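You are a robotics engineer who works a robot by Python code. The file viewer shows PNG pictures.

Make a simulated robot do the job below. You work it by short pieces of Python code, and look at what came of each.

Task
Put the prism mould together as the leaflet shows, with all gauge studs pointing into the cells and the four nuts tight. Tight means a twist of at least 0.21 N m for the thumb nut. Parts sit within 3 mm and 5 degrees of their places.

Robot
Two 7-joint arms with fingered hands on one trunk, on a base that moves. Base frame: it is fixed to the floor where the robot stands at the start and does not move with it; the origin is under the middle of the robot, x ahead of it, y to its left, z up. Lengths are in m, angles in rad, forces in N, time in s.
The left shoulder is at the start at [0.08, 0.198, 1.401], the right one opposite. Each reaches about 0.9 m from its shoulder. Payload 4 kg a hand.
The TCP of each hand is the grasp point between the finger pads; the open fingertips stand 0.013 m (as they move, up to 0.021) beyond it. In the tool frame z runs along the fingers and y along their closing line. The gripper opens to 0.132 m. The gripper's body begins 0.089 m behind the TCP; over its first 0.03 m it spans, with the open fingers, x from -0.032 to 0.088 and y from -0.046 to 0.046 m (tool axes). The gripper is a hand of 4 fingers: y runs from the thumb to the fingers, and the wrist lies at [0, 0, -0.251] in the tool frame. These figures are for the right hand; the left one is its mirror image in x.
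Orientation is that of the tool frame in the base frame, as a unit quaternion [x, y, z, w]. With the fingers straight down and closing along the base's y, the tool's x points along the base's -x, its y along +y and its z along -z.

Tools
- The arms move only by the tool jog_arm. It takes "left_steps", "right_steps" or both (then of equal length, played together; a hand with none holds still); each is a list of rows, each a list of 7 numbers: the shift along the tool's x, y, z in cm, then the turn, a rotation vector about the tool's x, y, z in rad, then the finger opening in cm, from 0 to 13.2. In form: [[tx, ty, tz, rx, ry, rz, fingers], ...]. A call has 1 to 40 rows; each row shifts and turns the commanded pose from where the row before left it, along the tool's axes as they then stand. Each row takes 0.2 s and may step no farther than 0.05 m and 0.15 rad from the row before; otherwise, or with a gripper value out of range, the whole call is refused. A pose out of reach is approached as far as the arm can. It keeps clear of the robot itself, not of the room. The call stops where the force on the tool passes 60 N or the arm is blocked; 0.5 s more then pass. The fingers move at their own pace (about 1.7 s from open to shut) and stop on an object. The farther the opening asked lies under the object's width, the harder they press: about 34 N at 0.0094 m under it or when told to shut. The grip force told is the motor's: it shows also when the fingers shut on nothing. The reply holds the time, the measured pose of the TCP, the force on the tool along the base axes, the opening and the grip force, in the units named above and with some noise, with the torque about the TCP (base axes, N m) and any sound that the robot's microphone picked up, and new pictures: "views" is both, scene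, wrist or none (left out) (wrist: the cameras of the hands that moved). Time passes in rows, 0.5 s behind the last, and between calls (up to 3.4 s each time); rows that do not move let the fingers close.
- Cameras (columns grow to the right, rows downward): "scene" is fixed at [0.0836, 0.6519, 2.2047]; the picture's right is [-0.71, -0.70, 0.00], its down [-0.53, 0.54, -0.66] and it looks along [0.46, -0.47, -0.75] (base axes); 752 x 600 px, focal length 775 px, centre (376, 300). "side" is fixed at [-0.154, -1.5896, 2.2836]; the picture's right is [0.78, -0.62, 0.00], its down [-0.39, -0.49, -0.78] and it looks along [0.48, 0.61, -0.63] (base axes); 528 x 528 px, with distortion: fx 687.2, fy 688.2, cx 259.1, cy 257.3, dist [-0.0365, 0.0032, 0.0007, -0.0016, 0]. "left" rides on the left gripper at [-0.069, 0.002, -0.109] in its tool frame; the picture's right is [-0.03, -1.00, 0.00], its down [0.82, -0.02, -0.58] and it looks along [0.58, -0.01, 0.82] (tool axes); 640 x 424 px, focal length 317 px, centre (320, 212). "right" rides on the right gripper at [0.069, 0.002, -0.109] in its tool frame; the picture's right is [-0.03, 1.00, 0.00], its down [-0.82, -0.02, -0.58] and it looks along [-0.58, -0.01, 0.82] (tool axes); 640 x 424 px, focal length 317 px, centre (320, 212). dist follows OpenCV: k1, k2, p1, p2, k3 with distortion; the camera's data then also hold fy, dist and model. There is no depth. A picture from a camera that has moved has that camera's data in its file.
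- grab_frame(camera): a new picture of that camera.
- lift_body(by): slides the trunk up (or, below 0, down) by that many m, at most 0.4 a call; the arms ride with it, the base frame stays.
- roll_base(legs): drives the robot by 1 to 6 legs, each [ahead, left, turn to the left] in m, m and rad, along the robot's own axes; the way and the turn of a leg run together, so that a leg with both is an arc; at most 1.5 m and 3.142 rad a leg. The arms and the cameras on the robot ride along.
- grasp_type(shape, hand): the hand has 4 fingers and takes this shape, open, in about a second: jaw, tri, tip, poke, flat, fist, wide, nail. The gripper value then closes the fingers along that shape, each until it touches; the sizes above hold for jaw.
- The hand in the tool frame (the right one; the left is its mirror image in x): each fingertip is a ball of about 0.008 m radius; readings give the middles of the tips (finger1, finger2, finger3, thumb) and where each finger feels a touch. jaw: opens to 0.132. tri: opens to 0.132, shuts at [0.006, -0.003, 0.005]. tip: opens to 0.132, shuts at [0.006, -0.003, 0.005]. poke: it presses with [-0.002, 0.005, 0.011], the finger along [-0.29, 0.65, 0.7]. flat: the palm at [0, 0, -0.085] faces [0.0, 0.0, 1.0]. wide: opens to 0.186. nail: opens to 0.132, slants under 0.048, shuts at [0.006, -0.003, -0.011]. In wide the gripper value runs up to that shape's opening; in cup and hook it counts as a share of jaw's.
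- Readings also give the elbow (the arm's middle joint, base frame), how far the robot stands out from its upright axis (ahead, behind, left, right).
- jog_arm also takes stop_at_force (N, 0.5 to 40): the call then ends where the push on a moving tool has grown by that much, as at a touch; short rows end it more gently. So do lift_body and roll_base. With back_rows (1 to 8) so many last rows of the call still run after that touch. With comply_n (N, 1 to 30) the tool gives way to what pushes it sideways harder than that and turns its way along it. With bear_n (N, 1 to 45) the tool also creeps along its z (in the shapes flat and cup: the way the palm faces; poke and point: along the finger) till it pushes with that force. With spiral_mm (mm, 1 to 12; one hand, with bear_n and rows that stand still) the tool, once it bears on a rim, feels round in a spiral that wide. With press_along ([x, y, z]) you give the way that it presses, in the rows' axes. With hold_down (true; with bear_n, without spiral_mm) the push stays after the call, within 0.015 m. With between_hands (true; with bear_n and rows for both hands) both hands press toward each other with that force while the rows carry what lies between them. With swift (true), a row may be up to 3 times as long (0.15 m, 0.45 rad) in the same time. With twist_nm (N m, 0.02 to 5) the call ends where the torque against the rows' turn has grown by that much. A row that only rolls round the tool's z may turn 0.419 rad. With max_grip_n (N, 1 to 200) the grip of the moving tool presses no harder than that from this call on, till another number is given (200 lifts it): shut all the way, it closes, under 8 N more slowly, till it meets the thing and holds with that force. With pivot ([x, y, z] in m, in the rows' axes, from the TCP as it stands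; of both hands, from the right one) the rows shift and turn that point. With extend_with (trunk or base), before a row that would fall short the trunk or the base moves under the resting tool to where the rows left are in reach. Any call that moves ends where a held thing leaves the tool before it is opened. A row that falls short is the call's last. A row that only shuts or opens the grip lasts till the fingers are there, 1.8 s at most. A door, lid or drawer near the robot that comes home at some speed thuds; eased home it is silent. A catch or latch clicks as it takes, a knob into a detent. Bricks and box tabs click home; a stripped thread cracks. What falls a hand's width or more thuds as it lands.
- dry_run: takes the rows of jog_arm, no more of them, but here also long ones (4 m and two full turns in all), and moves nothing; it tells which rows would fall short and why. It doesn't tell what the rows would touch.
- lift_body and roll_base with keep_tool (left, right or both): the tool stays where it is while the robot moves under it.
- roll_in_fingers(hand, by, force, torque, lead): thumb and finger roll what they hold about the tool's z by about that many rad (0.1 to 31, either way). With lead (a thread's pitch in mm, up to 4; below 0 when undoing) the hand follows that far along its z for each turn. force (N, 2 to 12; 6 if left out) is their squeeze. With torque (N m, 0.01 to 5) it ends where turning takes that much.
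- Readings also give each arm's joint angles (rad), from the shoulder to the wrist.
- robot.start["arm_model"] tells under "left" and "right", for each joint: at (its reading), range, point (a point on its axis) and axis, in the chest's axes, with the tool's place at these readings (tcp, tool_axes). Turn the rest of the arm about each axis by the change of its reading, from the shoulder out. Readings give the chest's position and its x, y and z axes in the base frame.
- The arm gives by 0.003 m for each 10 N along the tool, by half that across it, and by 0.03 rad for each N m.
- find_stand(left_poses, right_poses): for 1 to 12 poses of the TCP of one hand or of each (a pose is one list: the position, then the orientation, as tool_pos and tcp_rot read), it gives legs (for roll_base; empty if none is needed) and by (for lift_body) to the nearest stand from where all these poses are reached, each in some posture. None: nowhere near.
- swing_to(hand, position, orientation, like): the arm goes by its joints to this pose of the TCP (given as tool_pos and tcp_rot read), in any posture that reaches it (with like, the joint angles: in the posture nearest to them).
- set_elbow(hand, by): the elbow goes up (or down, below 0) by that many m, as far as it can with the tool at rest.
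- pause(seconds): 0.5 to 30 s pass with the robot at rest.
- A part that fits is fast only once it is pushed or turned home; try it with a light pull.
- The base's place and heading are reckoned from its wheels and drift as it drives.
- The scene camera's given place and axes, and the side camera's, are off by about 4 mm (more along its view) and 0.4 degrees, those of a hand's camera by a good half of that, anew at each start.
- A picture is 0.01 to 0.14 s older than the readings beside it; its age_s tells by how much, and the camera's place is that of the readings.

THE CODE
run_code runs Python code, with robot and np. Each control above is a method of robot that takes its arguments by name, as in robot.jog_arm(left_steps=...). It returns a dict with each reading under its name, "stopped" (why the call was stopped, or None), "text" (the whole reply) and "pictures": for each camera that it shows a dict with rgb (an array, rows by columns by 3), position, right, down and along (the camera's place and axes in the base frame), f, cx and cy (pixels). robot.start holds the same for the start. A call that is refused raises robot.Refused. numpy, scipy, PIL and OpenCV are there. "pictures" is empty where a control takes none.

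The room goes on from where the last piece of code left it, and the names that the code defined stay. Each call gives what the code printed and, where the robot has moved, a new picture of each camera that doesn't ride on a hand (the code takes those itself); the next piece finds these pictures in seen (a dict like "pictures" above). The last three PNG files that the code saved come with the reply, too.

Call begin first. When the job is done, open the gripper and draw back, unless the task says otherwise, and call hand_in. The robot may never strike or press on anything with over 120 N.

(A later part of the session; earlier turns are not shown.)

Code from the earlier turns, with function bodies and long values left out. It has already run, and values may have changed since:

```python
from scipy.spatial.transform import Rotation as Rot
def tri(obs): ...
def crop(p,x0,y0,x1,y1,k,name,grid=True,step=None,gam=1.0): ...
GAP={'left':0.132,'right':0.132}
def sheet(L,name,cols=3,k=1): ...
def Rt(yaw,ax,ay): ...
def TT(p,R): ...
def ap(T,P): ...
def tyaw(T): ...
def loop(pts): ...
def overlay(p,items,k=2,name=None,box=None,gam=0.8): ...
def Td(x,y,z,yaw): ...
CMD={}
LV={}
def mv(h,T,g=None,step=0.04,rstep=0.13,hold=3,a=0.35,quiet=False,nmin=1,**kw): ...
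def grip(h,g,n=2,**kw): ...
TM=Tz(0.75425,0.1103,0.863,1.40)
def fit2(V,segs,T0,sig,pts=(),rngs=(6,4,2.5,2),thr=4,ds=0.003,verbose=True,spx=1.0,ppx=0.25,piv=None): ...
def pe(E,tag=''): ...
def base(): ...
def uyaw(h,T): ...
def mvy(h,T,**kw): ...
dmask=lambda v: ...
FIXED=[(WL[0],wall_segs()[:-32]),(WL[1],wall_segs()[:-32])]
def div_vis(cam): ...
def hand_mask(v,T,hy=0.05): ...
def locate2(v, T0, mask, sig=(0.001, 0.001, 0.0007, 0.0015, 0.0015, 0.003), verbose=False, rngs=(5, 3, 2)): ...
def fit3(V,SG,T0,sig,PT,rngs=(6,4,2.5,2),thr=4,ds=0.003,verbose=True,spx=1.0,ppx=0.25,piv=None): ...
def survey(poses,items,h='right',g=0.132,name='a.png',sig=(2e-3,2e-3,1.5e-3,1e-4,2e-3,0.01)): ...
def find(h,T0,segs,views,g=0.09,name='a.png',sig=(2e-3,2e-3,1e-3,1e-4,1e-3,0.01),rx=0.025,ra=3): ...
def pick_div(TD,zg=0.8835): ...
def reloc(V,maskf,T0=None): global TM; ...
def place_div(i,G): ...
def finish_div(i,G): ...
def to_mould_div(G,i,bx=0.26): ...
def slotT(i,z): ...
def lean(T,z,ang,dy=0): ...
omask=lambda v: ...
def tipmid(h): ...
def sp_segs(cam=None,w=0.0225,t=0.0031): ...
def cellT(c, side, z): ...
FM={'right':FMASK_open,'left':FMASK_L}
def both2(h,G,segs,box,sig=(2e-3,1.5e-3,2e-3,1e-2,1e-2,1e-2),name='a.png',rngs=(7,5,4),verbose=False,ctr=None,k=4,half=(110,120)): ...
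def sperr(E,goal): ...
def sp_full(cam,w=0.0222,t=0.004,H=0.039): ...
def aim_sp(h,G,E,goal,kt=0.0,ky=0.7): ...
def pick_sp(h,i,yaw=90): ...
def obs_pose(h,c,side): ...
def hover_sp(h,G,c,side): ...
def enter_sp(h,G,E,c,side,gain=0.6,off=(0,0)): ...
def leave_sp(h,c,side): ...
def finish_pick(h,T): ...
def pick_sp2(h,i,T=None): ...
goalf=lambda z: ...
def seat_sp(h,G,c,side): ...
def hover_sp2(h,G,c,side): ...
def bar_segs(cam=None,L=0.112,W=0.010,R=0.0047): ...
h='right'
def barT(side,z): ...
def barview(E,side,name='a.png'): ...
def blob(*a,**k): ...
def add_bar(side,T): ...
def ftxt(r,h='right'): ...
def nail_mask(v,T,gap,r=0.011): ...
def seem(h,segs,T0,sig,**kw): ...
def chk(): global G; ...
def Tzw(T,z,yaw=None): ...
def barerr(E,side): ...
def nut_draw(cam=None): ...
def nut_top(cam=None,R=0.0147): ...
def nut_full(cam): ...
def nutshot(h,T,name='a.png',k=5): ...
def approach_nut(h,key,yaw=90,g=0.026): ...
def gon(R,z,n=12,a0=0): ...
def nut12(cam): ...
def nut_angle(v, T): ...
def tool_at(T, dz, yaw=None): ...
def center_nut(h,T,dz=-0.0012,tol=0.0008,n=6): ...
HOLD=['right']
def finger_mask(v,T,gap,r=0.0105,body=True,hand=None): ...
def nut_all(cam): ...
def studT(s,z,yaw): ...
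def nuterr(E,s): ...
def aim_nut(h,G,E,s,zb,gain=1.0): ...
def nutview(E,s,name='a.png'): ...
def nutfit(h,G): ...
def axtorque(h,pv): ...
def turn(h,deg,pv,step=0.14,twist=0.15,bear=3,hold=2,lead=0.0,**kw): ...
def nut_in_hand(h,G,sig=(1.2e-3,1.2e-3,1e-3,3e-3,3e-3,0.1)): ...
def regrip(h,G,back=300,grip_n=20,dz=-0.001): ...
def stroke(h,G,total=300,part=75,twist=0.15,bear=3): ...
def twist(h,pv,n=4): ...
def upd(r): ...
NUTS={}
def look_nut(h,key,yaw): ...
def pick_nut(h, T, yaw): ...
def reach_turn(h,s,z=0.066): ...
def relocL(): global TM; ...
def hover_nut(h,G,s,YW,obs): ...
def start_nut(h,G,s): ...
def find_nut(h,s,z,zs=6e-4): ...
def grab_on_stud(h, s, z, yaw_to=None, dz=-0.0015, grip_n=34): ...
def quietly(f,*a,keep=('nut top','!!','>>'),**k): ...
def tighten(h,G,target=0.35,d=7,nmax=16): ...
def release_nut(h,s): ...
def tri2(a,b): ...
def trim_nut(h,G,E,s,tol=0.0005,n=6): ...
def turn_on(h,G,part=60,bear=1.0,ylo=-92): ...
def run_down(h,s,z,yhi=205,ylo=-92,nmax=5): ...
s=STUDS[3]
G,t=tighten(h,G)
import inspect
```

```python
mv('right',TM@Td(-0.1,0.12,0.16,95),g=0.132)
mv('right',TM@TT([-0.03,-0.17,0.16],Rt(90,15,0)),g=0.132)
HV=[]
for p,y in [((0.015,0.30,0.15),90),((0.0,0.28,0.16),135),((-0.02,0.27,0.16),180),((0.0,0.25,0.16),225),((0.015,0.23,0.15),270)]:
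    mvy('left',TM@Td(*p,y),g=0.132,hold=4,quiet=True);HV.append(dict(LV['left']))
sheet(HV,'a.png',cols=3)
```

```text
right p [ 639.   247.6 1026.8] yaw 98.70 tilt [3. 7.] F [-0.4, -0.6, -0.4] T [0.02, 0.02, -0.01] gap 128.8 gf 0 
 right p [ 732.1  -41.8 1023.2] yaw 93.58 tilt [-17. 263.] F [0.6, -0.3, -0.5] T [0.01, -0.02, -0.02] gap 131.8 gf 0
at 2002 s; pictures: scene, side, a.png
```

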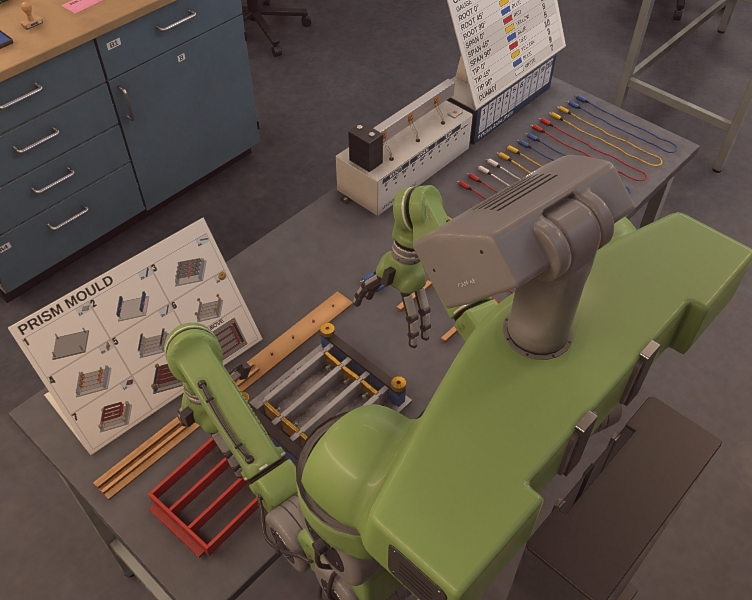

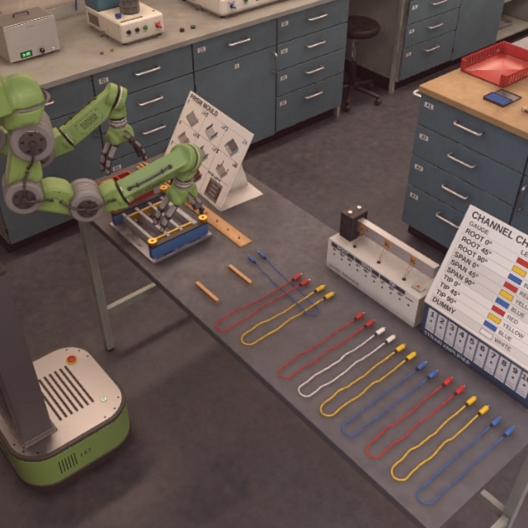

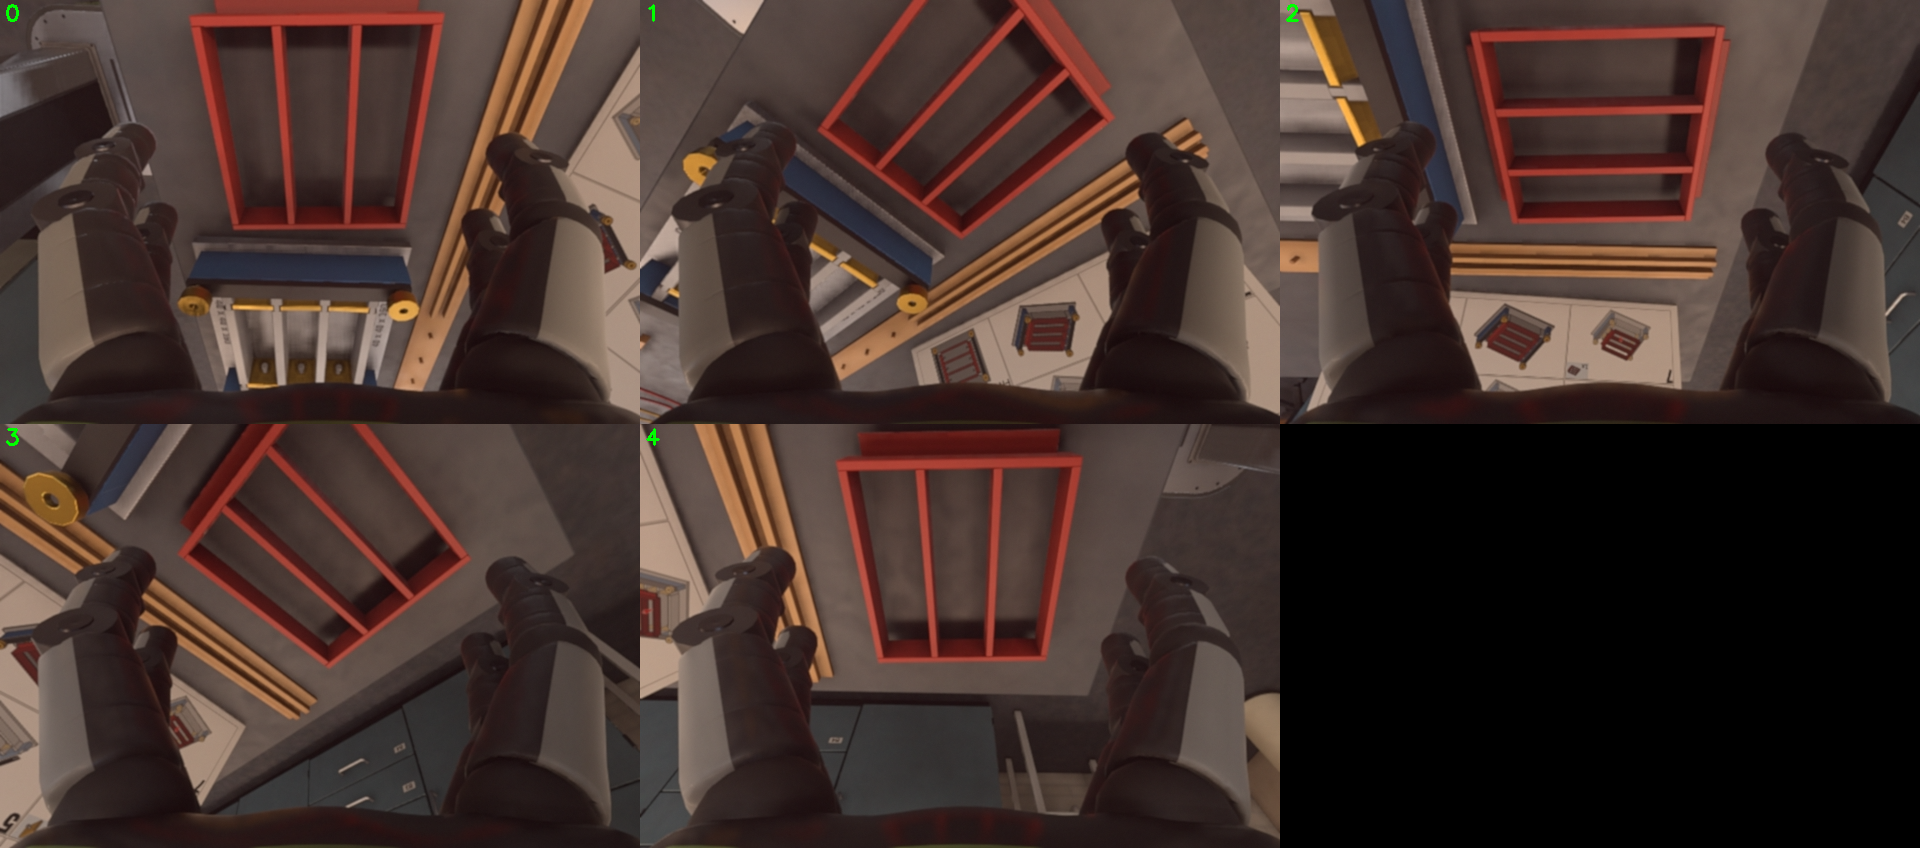

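```python
Mi=np.linalg.inv(TM)
C={'-+':[(0,191,16),(2,445,26),(4,407,235)],'++':[(0,444,13),(2,411,219),(4,238,237)],'--':[(0,233,228),(2,191,32),(4,441,33)],'+-':[(0,407,228),(2,233,222),(4,198,38)]}
for k,o in C.items():
    X,e=tri([(HV[i],u,v) for i,u,v in o]);print(k,(ap(Mi,X)*1000).round(1),np.round(np.array(e)*1000,1))
crop(HV[2],160,0,480,250,4,'a.png',gam=0.7)
crop(HV[4],160,0,480,250,4,'b.png',gam=0.7)
crop(HV[3],150,0,480,250,4,'c.png',gam=0.7)
```

```text
-+ [-70.7 353.4  24.7] [1.5 0.6 1.1]
++ [ 92.2 360.5  23.8] [0.8 1.1 0.4]
-- [-63.6 181.8  25.1] [0.1 0.5 0.5]
+- [ 98.6 188.4  25.5] [2.3 1.3 1.2]
at 2002 s; pictures: a.png, b.png, c.png
```

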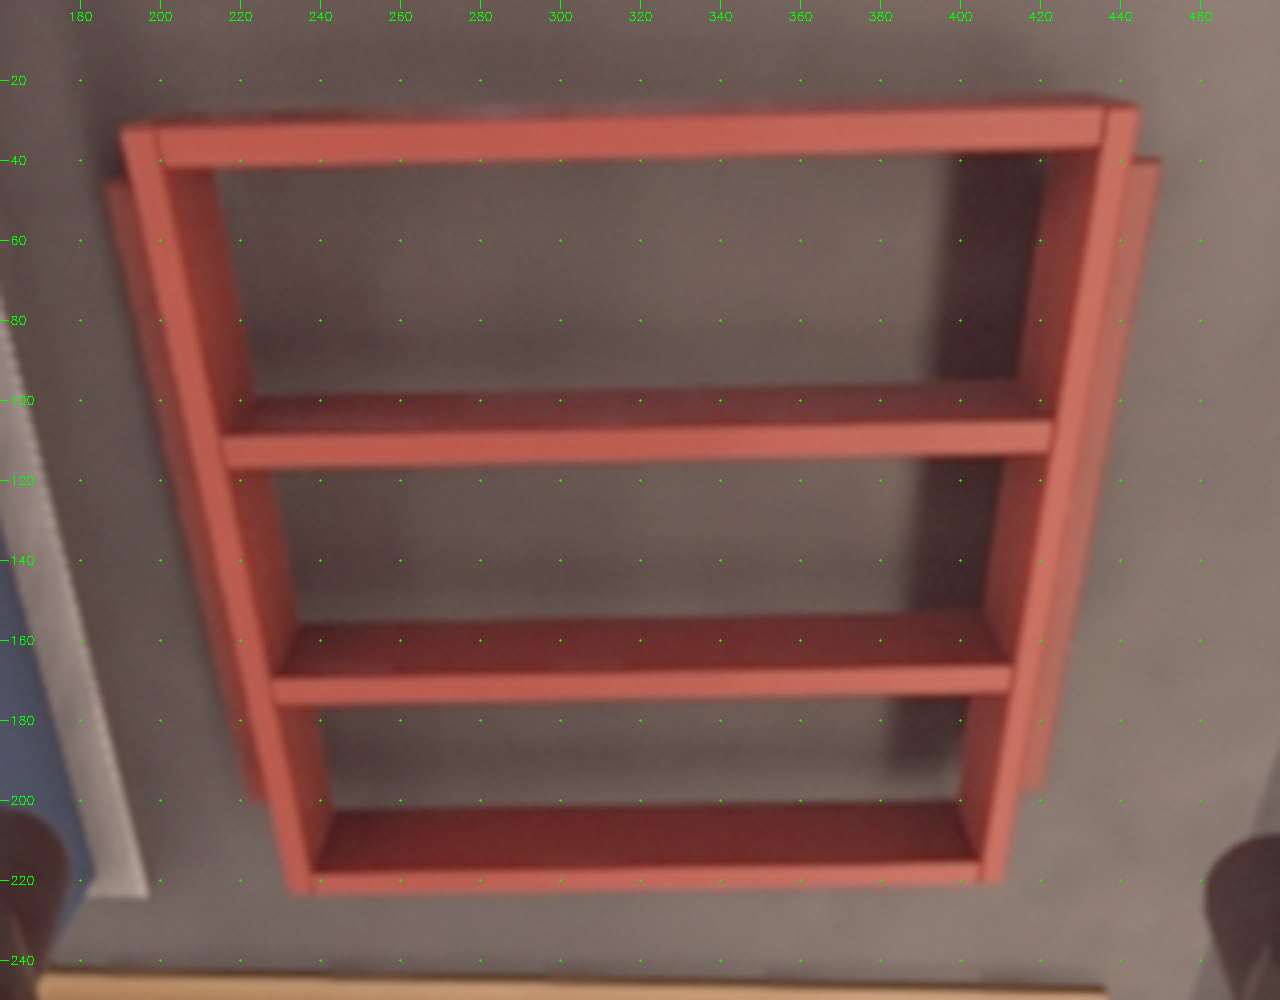

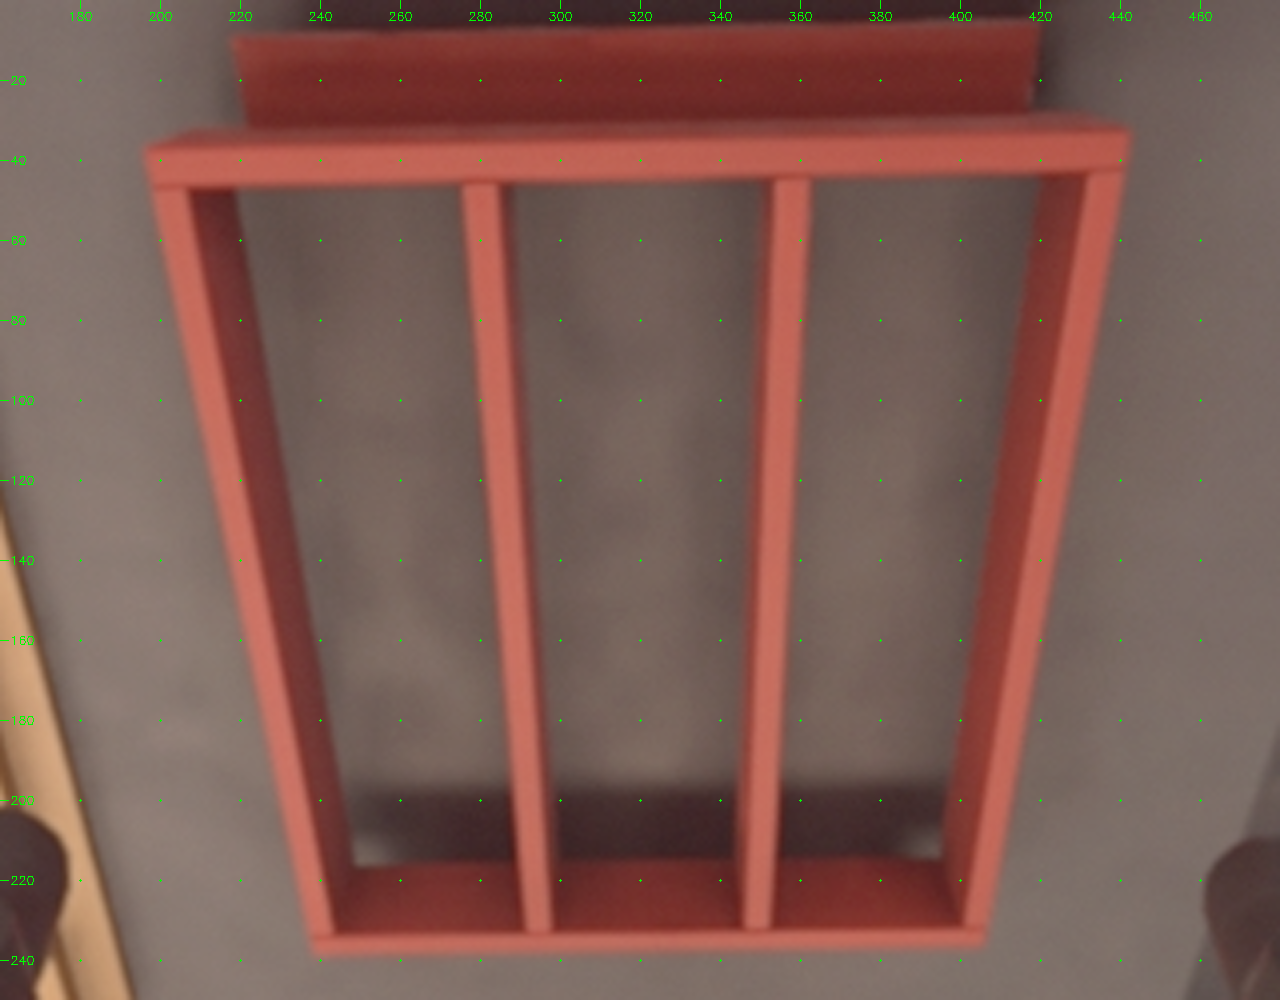

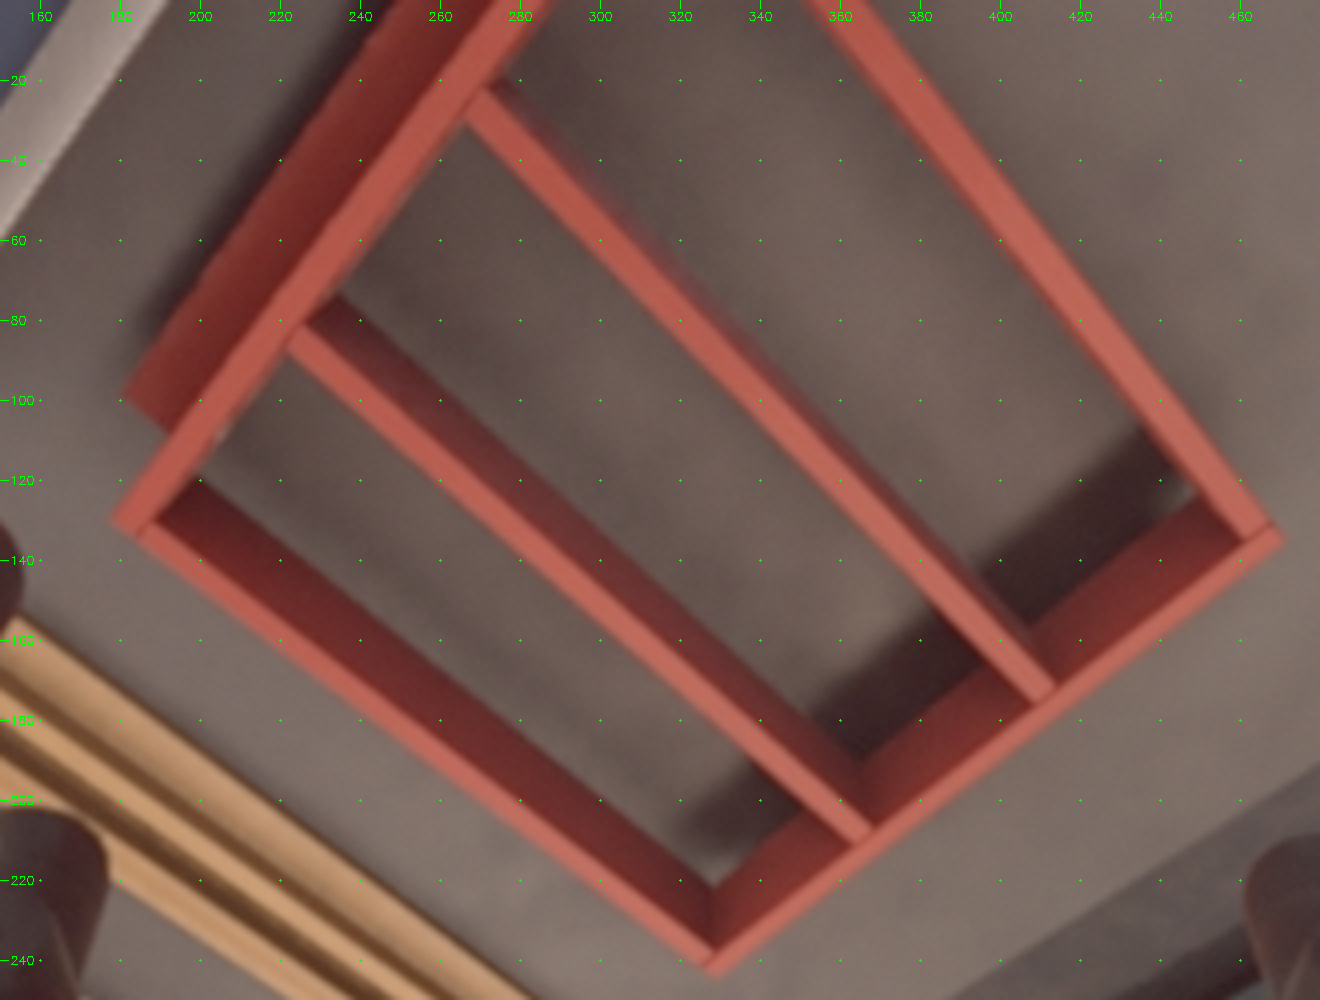

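```python
mvy('left',TM@Td(0.0,0.25,0.16,180),g=0.132,quiet=True)
mvy('left',TM@Td(0.0,0.25,0.16,90),g=0.132,quiet=True)
mv('left',TM@Td(0.0,0.10,0.115,90),hold=4);v1=dict(LV['left'])
mv('left',TM@Td(0.0,0.30,0.16,90),quiet=True)
mv('right',TM@Td(0.0,-0.10,0.115,90),hold=4);v2=dict(LV['right'])
crop(v1,100,0,540,300,3,'a.png',gam=0.6,grid=False);crop(v2,100,0,540,300,3,'b.png',gam=0.6,grid=False)
print(FIXED[0][0][:3,3],len(FIXED))
for T,sg in FIXED: print((T[:3,3]*1000).round(1),len(sg) if not callable(sg) else 'f')
```

```text
left p [741.9 229.8 980.5] yaw 94.01 tilt [ 2. -0.] F [0.4, 0.7, 0.7] T [0.01, 0.0, -0.01] gap 130.7 gf 0 
 right p [757.2  31.2 978.9] yaw 94.01 tilt [5. 4.] F [0.3, -1.0, 0.2] T [-0.02, 0.01, 0.03] gap 131.8 gf 0 
[ 0.     -0.118   0.0487] 6
[   0.  -118.    48.7] 4
[  0.  117.8  48.7] 4
[78.1 -0.8 40.3] 14
[26.7 -0.1 40.6] 14
[-25.9  -0.3  40.5] 14
[-78.3   0.7  40.7] 14
at 2013 s; pictures: scene, side, a.png, b.png
```

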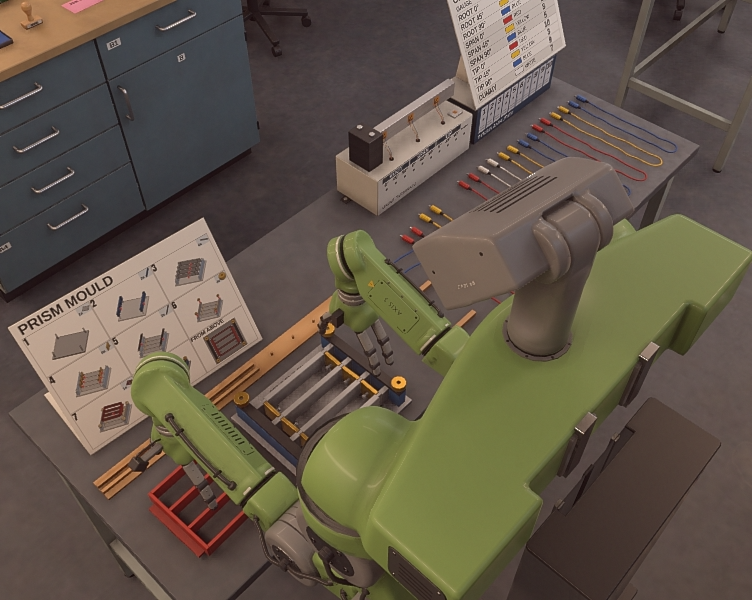

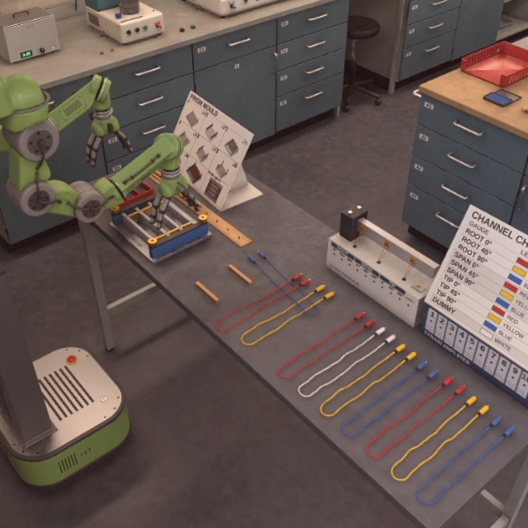

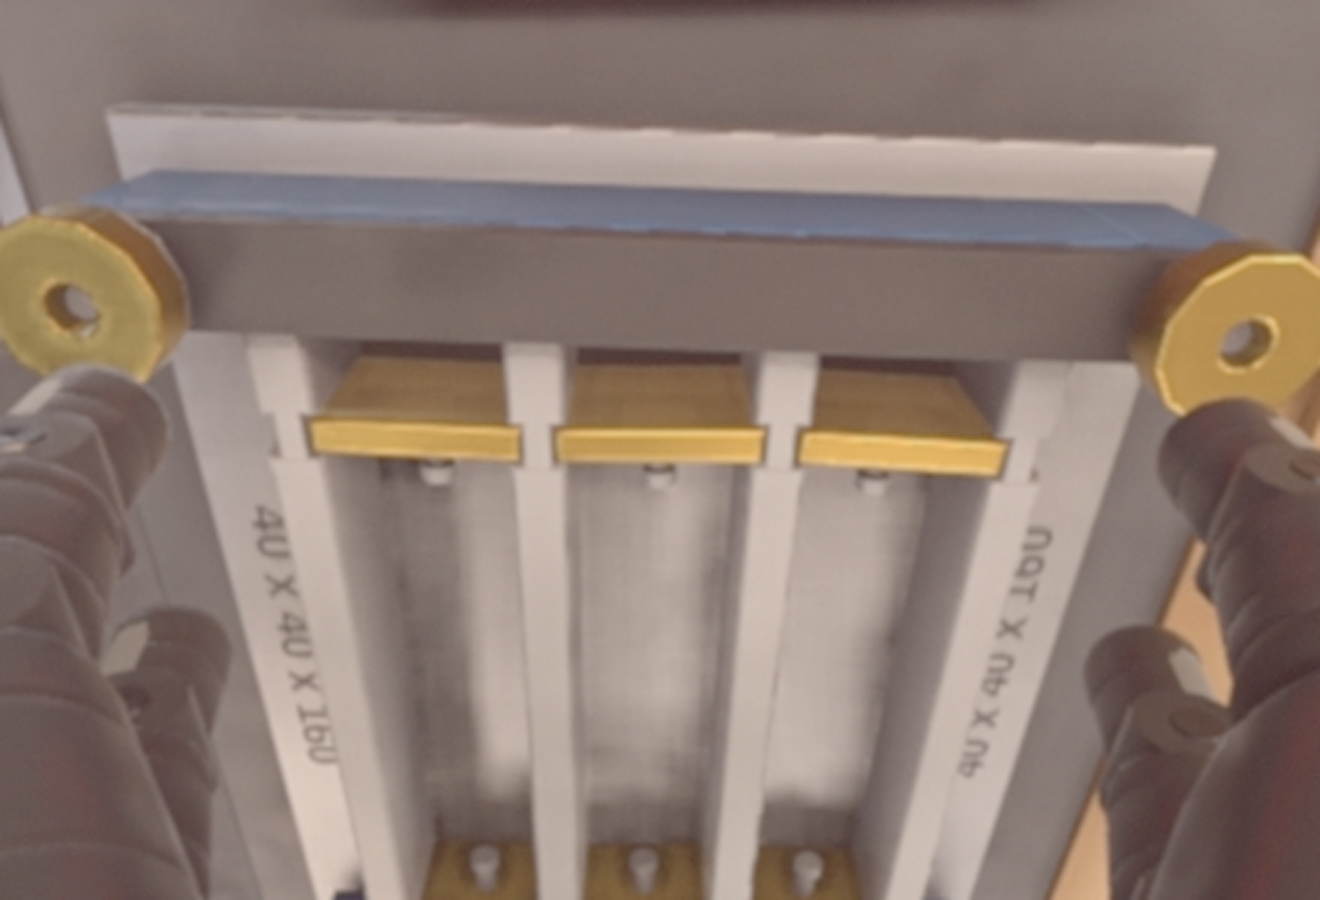

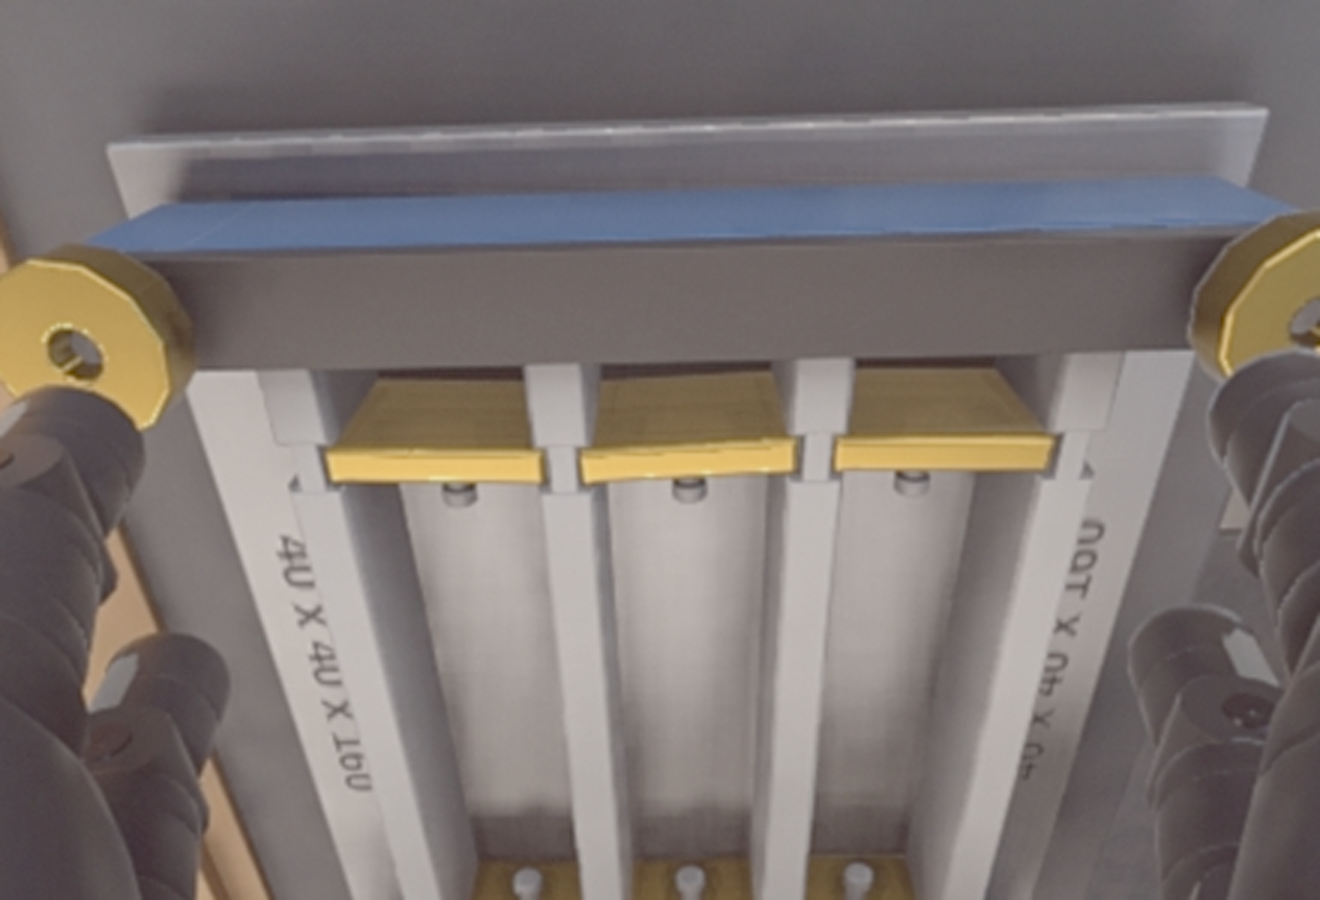

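```python
def rect(x0,x1,y0,y1,z=0): return loop([(x0,y0,z),(x1,y0,z),(x1,y1,z),(x0,y1,z)])
def hop_model(ax=0.081,ay=0.086,t=0.006,p=0.026):
    S=rect(-ax,ax,-ay,ay)
    for a,b in[(-ax+t,-p-t/2),(-p+t/2,p-t/2),(p+t/2,ax-t)]: S+=rect(a,b,-ay+t,ay-t)
    return S
hop_segs=hop_model()
H0=TT([0.0141,0.271,0.0248],Rot.from_euler('z',2.4,degrees=True))
W=[dict(v,mask=FM['left']) for v in HV]
Hh=fit2(W,hop_segs,TM@H0,(3e-3,3e-3,3e-3,1e-2,1e-2,2e-2),rngs=(4,3,2));pe(Mi@Hh,'hopper in M')
for v in W:
    T=fit2([v],hop_segs,Hh,(3e-3,3e-3,3e-3,1e-3,1e-3,2e-2),rngs=(3,2,2));pe(Mi@T)
sheet([overlay(W[i],[(Hh,hop_segs)],k=3,box=(160,0,480,250)) for i in (0,2,3,4)],'a.png',cols=2)
```

```text
fit: n 3035 pts 0 inl 1776 med 0.60 dx mm [-0.17 -0.39  1.78] deg [-0.17 -0.43 -0.06] sd [0.03 0.04 0.07 0.06 0.07 0.03]
hopper in M [ 13.94 270.61  26.58] [-0.16 -0.44  2.34]
  fit: n 630 pts 0 inl 628 med 0.11 dx mm [0.61 0.   0.72] deg [0.03 0.05 0.06] sd [0.04 0.06 0.13 0.05 0.05 0.04]
 [ 14.55 270.64  27.3 ] [-0.14 -0.39  2.4 ]
  fit: n 566 pts 0 inl 533 med 0.12 dx mm [ 0.79  0.01 -0.22] deg [ 0.01  0.03 -0.16] sd [0.05 0.1  0.15 0.06 0.05 0.05]
 [ 14.73 270.65  26.36] [-0.15 -0.4   2.17]
  fit: n 630 pts 0 inl 581 med 0.14 dx mm [-0.26  0.02  0.08] deg [ 0.01  0.03 -0.04] sd [0.06 0.08 0.15 0.05 0.05 0.05]
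 [ 13.68 270.61  26.65] [-0.15 -0.4   2.29]
  fit: n 578 pts 0 inl 551 med 0.13 dx mm [-0.66 -0.61 -0.51] deg [ 0.02  0.05 -0.19] sd [0.05 0.08 0.15 0.05 0.05 0.05]
 [ 13.31 269.97  26.06] [-0.15 -0.38  2.14]
  fit: n 630 pts 0 inl 628 med 0.16 dx mm [-0.1   0.27  1.05] deg [ 0.01  0.06 -0.07] sd [0.04 0.07 0.13 0.05 0.05 0.04]
 [ 13.83 270.88  27.63] [-0.16 -0.38  2.27]
at 2013 s; pictures: a.png
```

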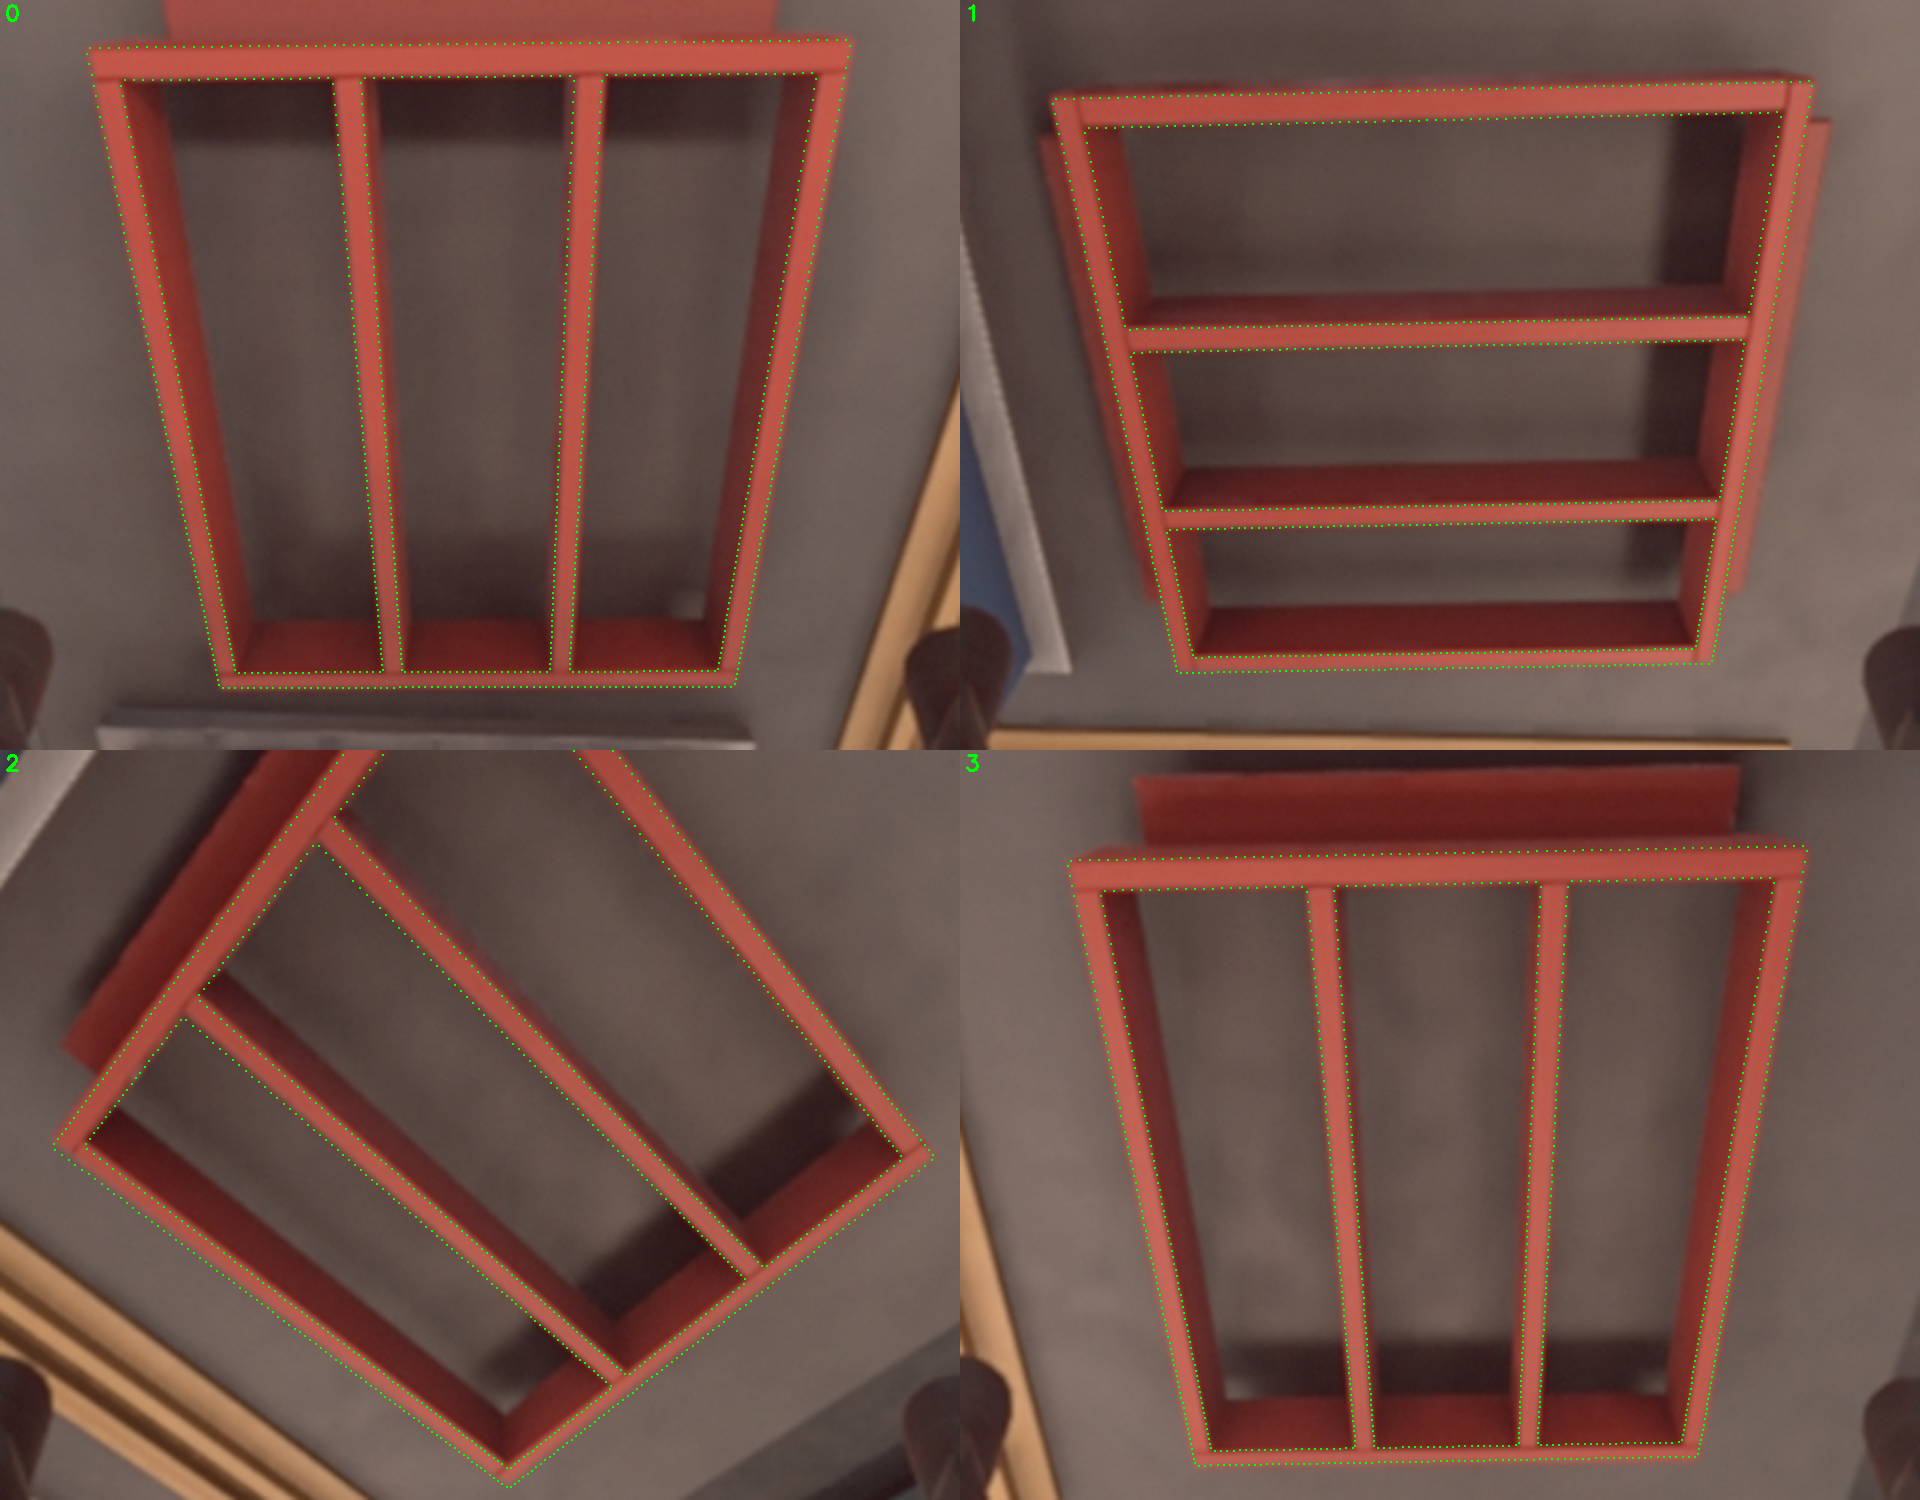

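```python
h='left';HOLD[0]='left'
mv('right',TM@TT([0.0,-0.16,0.15],Rt(90,15,0)),g=0.132,quiet=True)
mv(h,Td(Hh[0,3],Hh[1,3],Hh[2,3]+0.06,tyaw(Hh)+90),g=0.078,hold=5)
T,E=seem(h,hop_segs,Hh,(3e-3,3e-3,3e-3,3e-3,3e-3,2e-2),rngs=(6,4,3));pe(Mi@T);Hh2=T
mv(h,Td(T[0,3],T[1,3],T[2,3]+0.025,tyaw(T)+90),hold=5)
T,E=seem(h,hop_segs,T,(3e-3,3e-3,3e-3,3e-3,3e-3,2e-2),rngs=(6,4,3));pe(Mi@T);Hh2=T
overlay(LV[h],[(T,hop_segs)],k=2,name='a.png');
```

```text
left p [742.2 404.3 949.6] yaw 96.42 tilt [5. 1.] F [0.3, 0.2, -0.4] T [0.02, 0.0, -0.03] gap 77.6 gf 0 
  in tool [ 2.34 -0.24 59.42] yaw 89.92
 [ 14.59 270.95  26.25] [-0.09 -0.11  2.37]
 left p [744.2 403.2 913.5] yaw 96.46 tilt [-3.  2.] F [0.2, -1.1, 0.7] T [0.05, -0.01, -0.01] gap 78.0 gf 0 
  in tool [ 2.17  1.48 23.58] yaw 89.88
 [ 14.29 269.62  26.09] [0.06 0.01 2.3 ]
at 2018 s; pictures: scene, side, a.png
```

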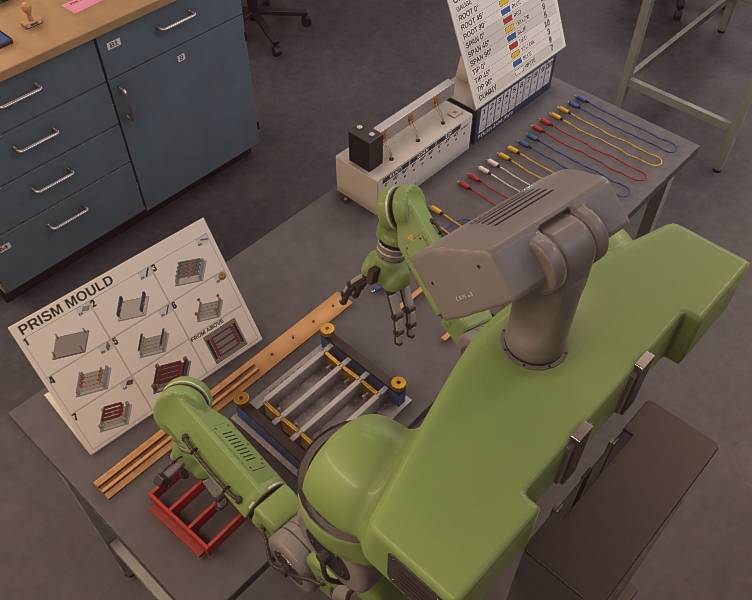

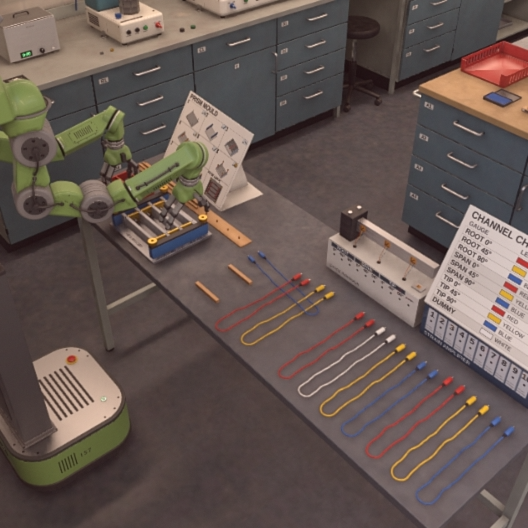

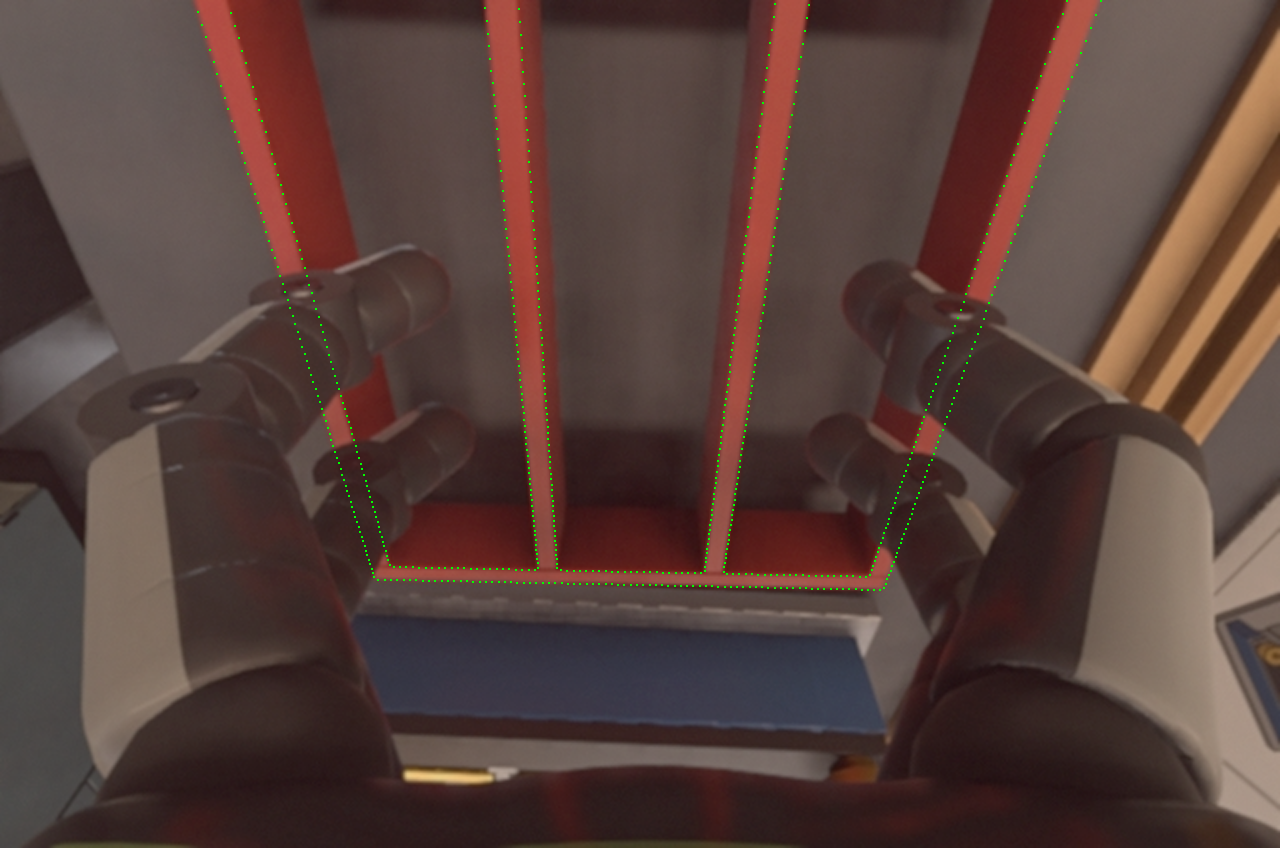

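```python
T=Hh2
r=mv(h,Td(T[0,3],T[1,3],T[2,3]-0.008,tyaw(T)+90),g=0.074,step=0.008,hold=4,stop_at_force=5);print(r['stopped'])
T,E=seem(h,hop_segs,T,(3e-3,3e-3,3e-3,3e-3,3e-3,2e-2),rngs=(6,4,3));pe(Mi@T)
if not r['stopped']:
    for i in range(2):
        if abs(E[1,3])<0.0006 and abs(E[0,3])<0.002: break
        mv(h,CMD[h]@TT([E[0,3]*0.7,E[1,3]*0.7,0],Rot.identity()),hold=4,a=0)
        T,E=seem(h,hop_segs,T,(3e-3,3e-3,3e-3,3e-3,3e-3,2e-2),rngs=(6,4,3))
    F0=upd(robot.pause(seconds=1.0));print(ftxt(F0,h))
    r=grip(h,0.040,n=4,max_grip_n=26);print(ftxt(r,h))
    T,E=seem(h,hop_segs,T,(3e-3,3e-3,3e-3,3e-3,3e-3,2e-2),rngs=(6,4,3));pe(Mi@T)
overlay(LV[h],[(T,hop_segs)],k=2,name='a.png');
```

```text
left p [743.6 401.5 881.3] yaw 96.38 tilt [-2.  1.] F [-0.2, -0.1, -0.2] T [0.0, 0.0, 0.02] gap 73.5 gf 0 
None
  in tool [-0.08  0.74 -8.95] yaw 89.88
 [ 14.05 270.81  26.13] [ 0.04 -0.03  2.18]
 left p [743.2 401.2 881.6] yaw 96.37 tilt [-2.  1.] F [-0.8, 0.7, 0.1] T [0.0, -0.03, -0.02] gap 73.5 gf 0 
  in tool [-0.28  0.28 -8.55] yaw 89.89
['left_finger_gap: 0.0735', 'left_finger_force: 0.1', 'left_fingertips: [[-0.018, 0.0451, 0.0049], [0.0177, 0.045, 0.0045], [0.0189, -0.0451, 0.0054], [-0.0173, -0.0454, 0.0045]]']
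None
grip left p [743.2 401.2 880.9] yaw 96.38 tilt [-3.  2.] F [-0.5, -0.1, -0.2] T [0.03, -0.01, 0.02] gap 52.4 gf 26 
['left_finger_gap: 0.0524', 'left_finger_force: 25.6', 'left_fingertips: [[-0.0178, 0.0345, 0.0059], [0.0178, 0.0334, 0.006], [0.0184, -0.0329, 0.005], [-0.0179, -0.0332, 0.0056]]', 'left_touch: [[-0.0181, 0.0288, 0.0056], [0.0185, 0.0284, 0.005], [0.018, -0.0298, 0.0047], [-0.0181, -0.0289, 0.0053]]']
None
  in tool [-0.16  0.55 -9.38] yaw 89.92
 [ 13.78 270.67  26.13] [ 0.04 -0.05  2.23]
at 2024 s; pictures: scene, side, a.png
```

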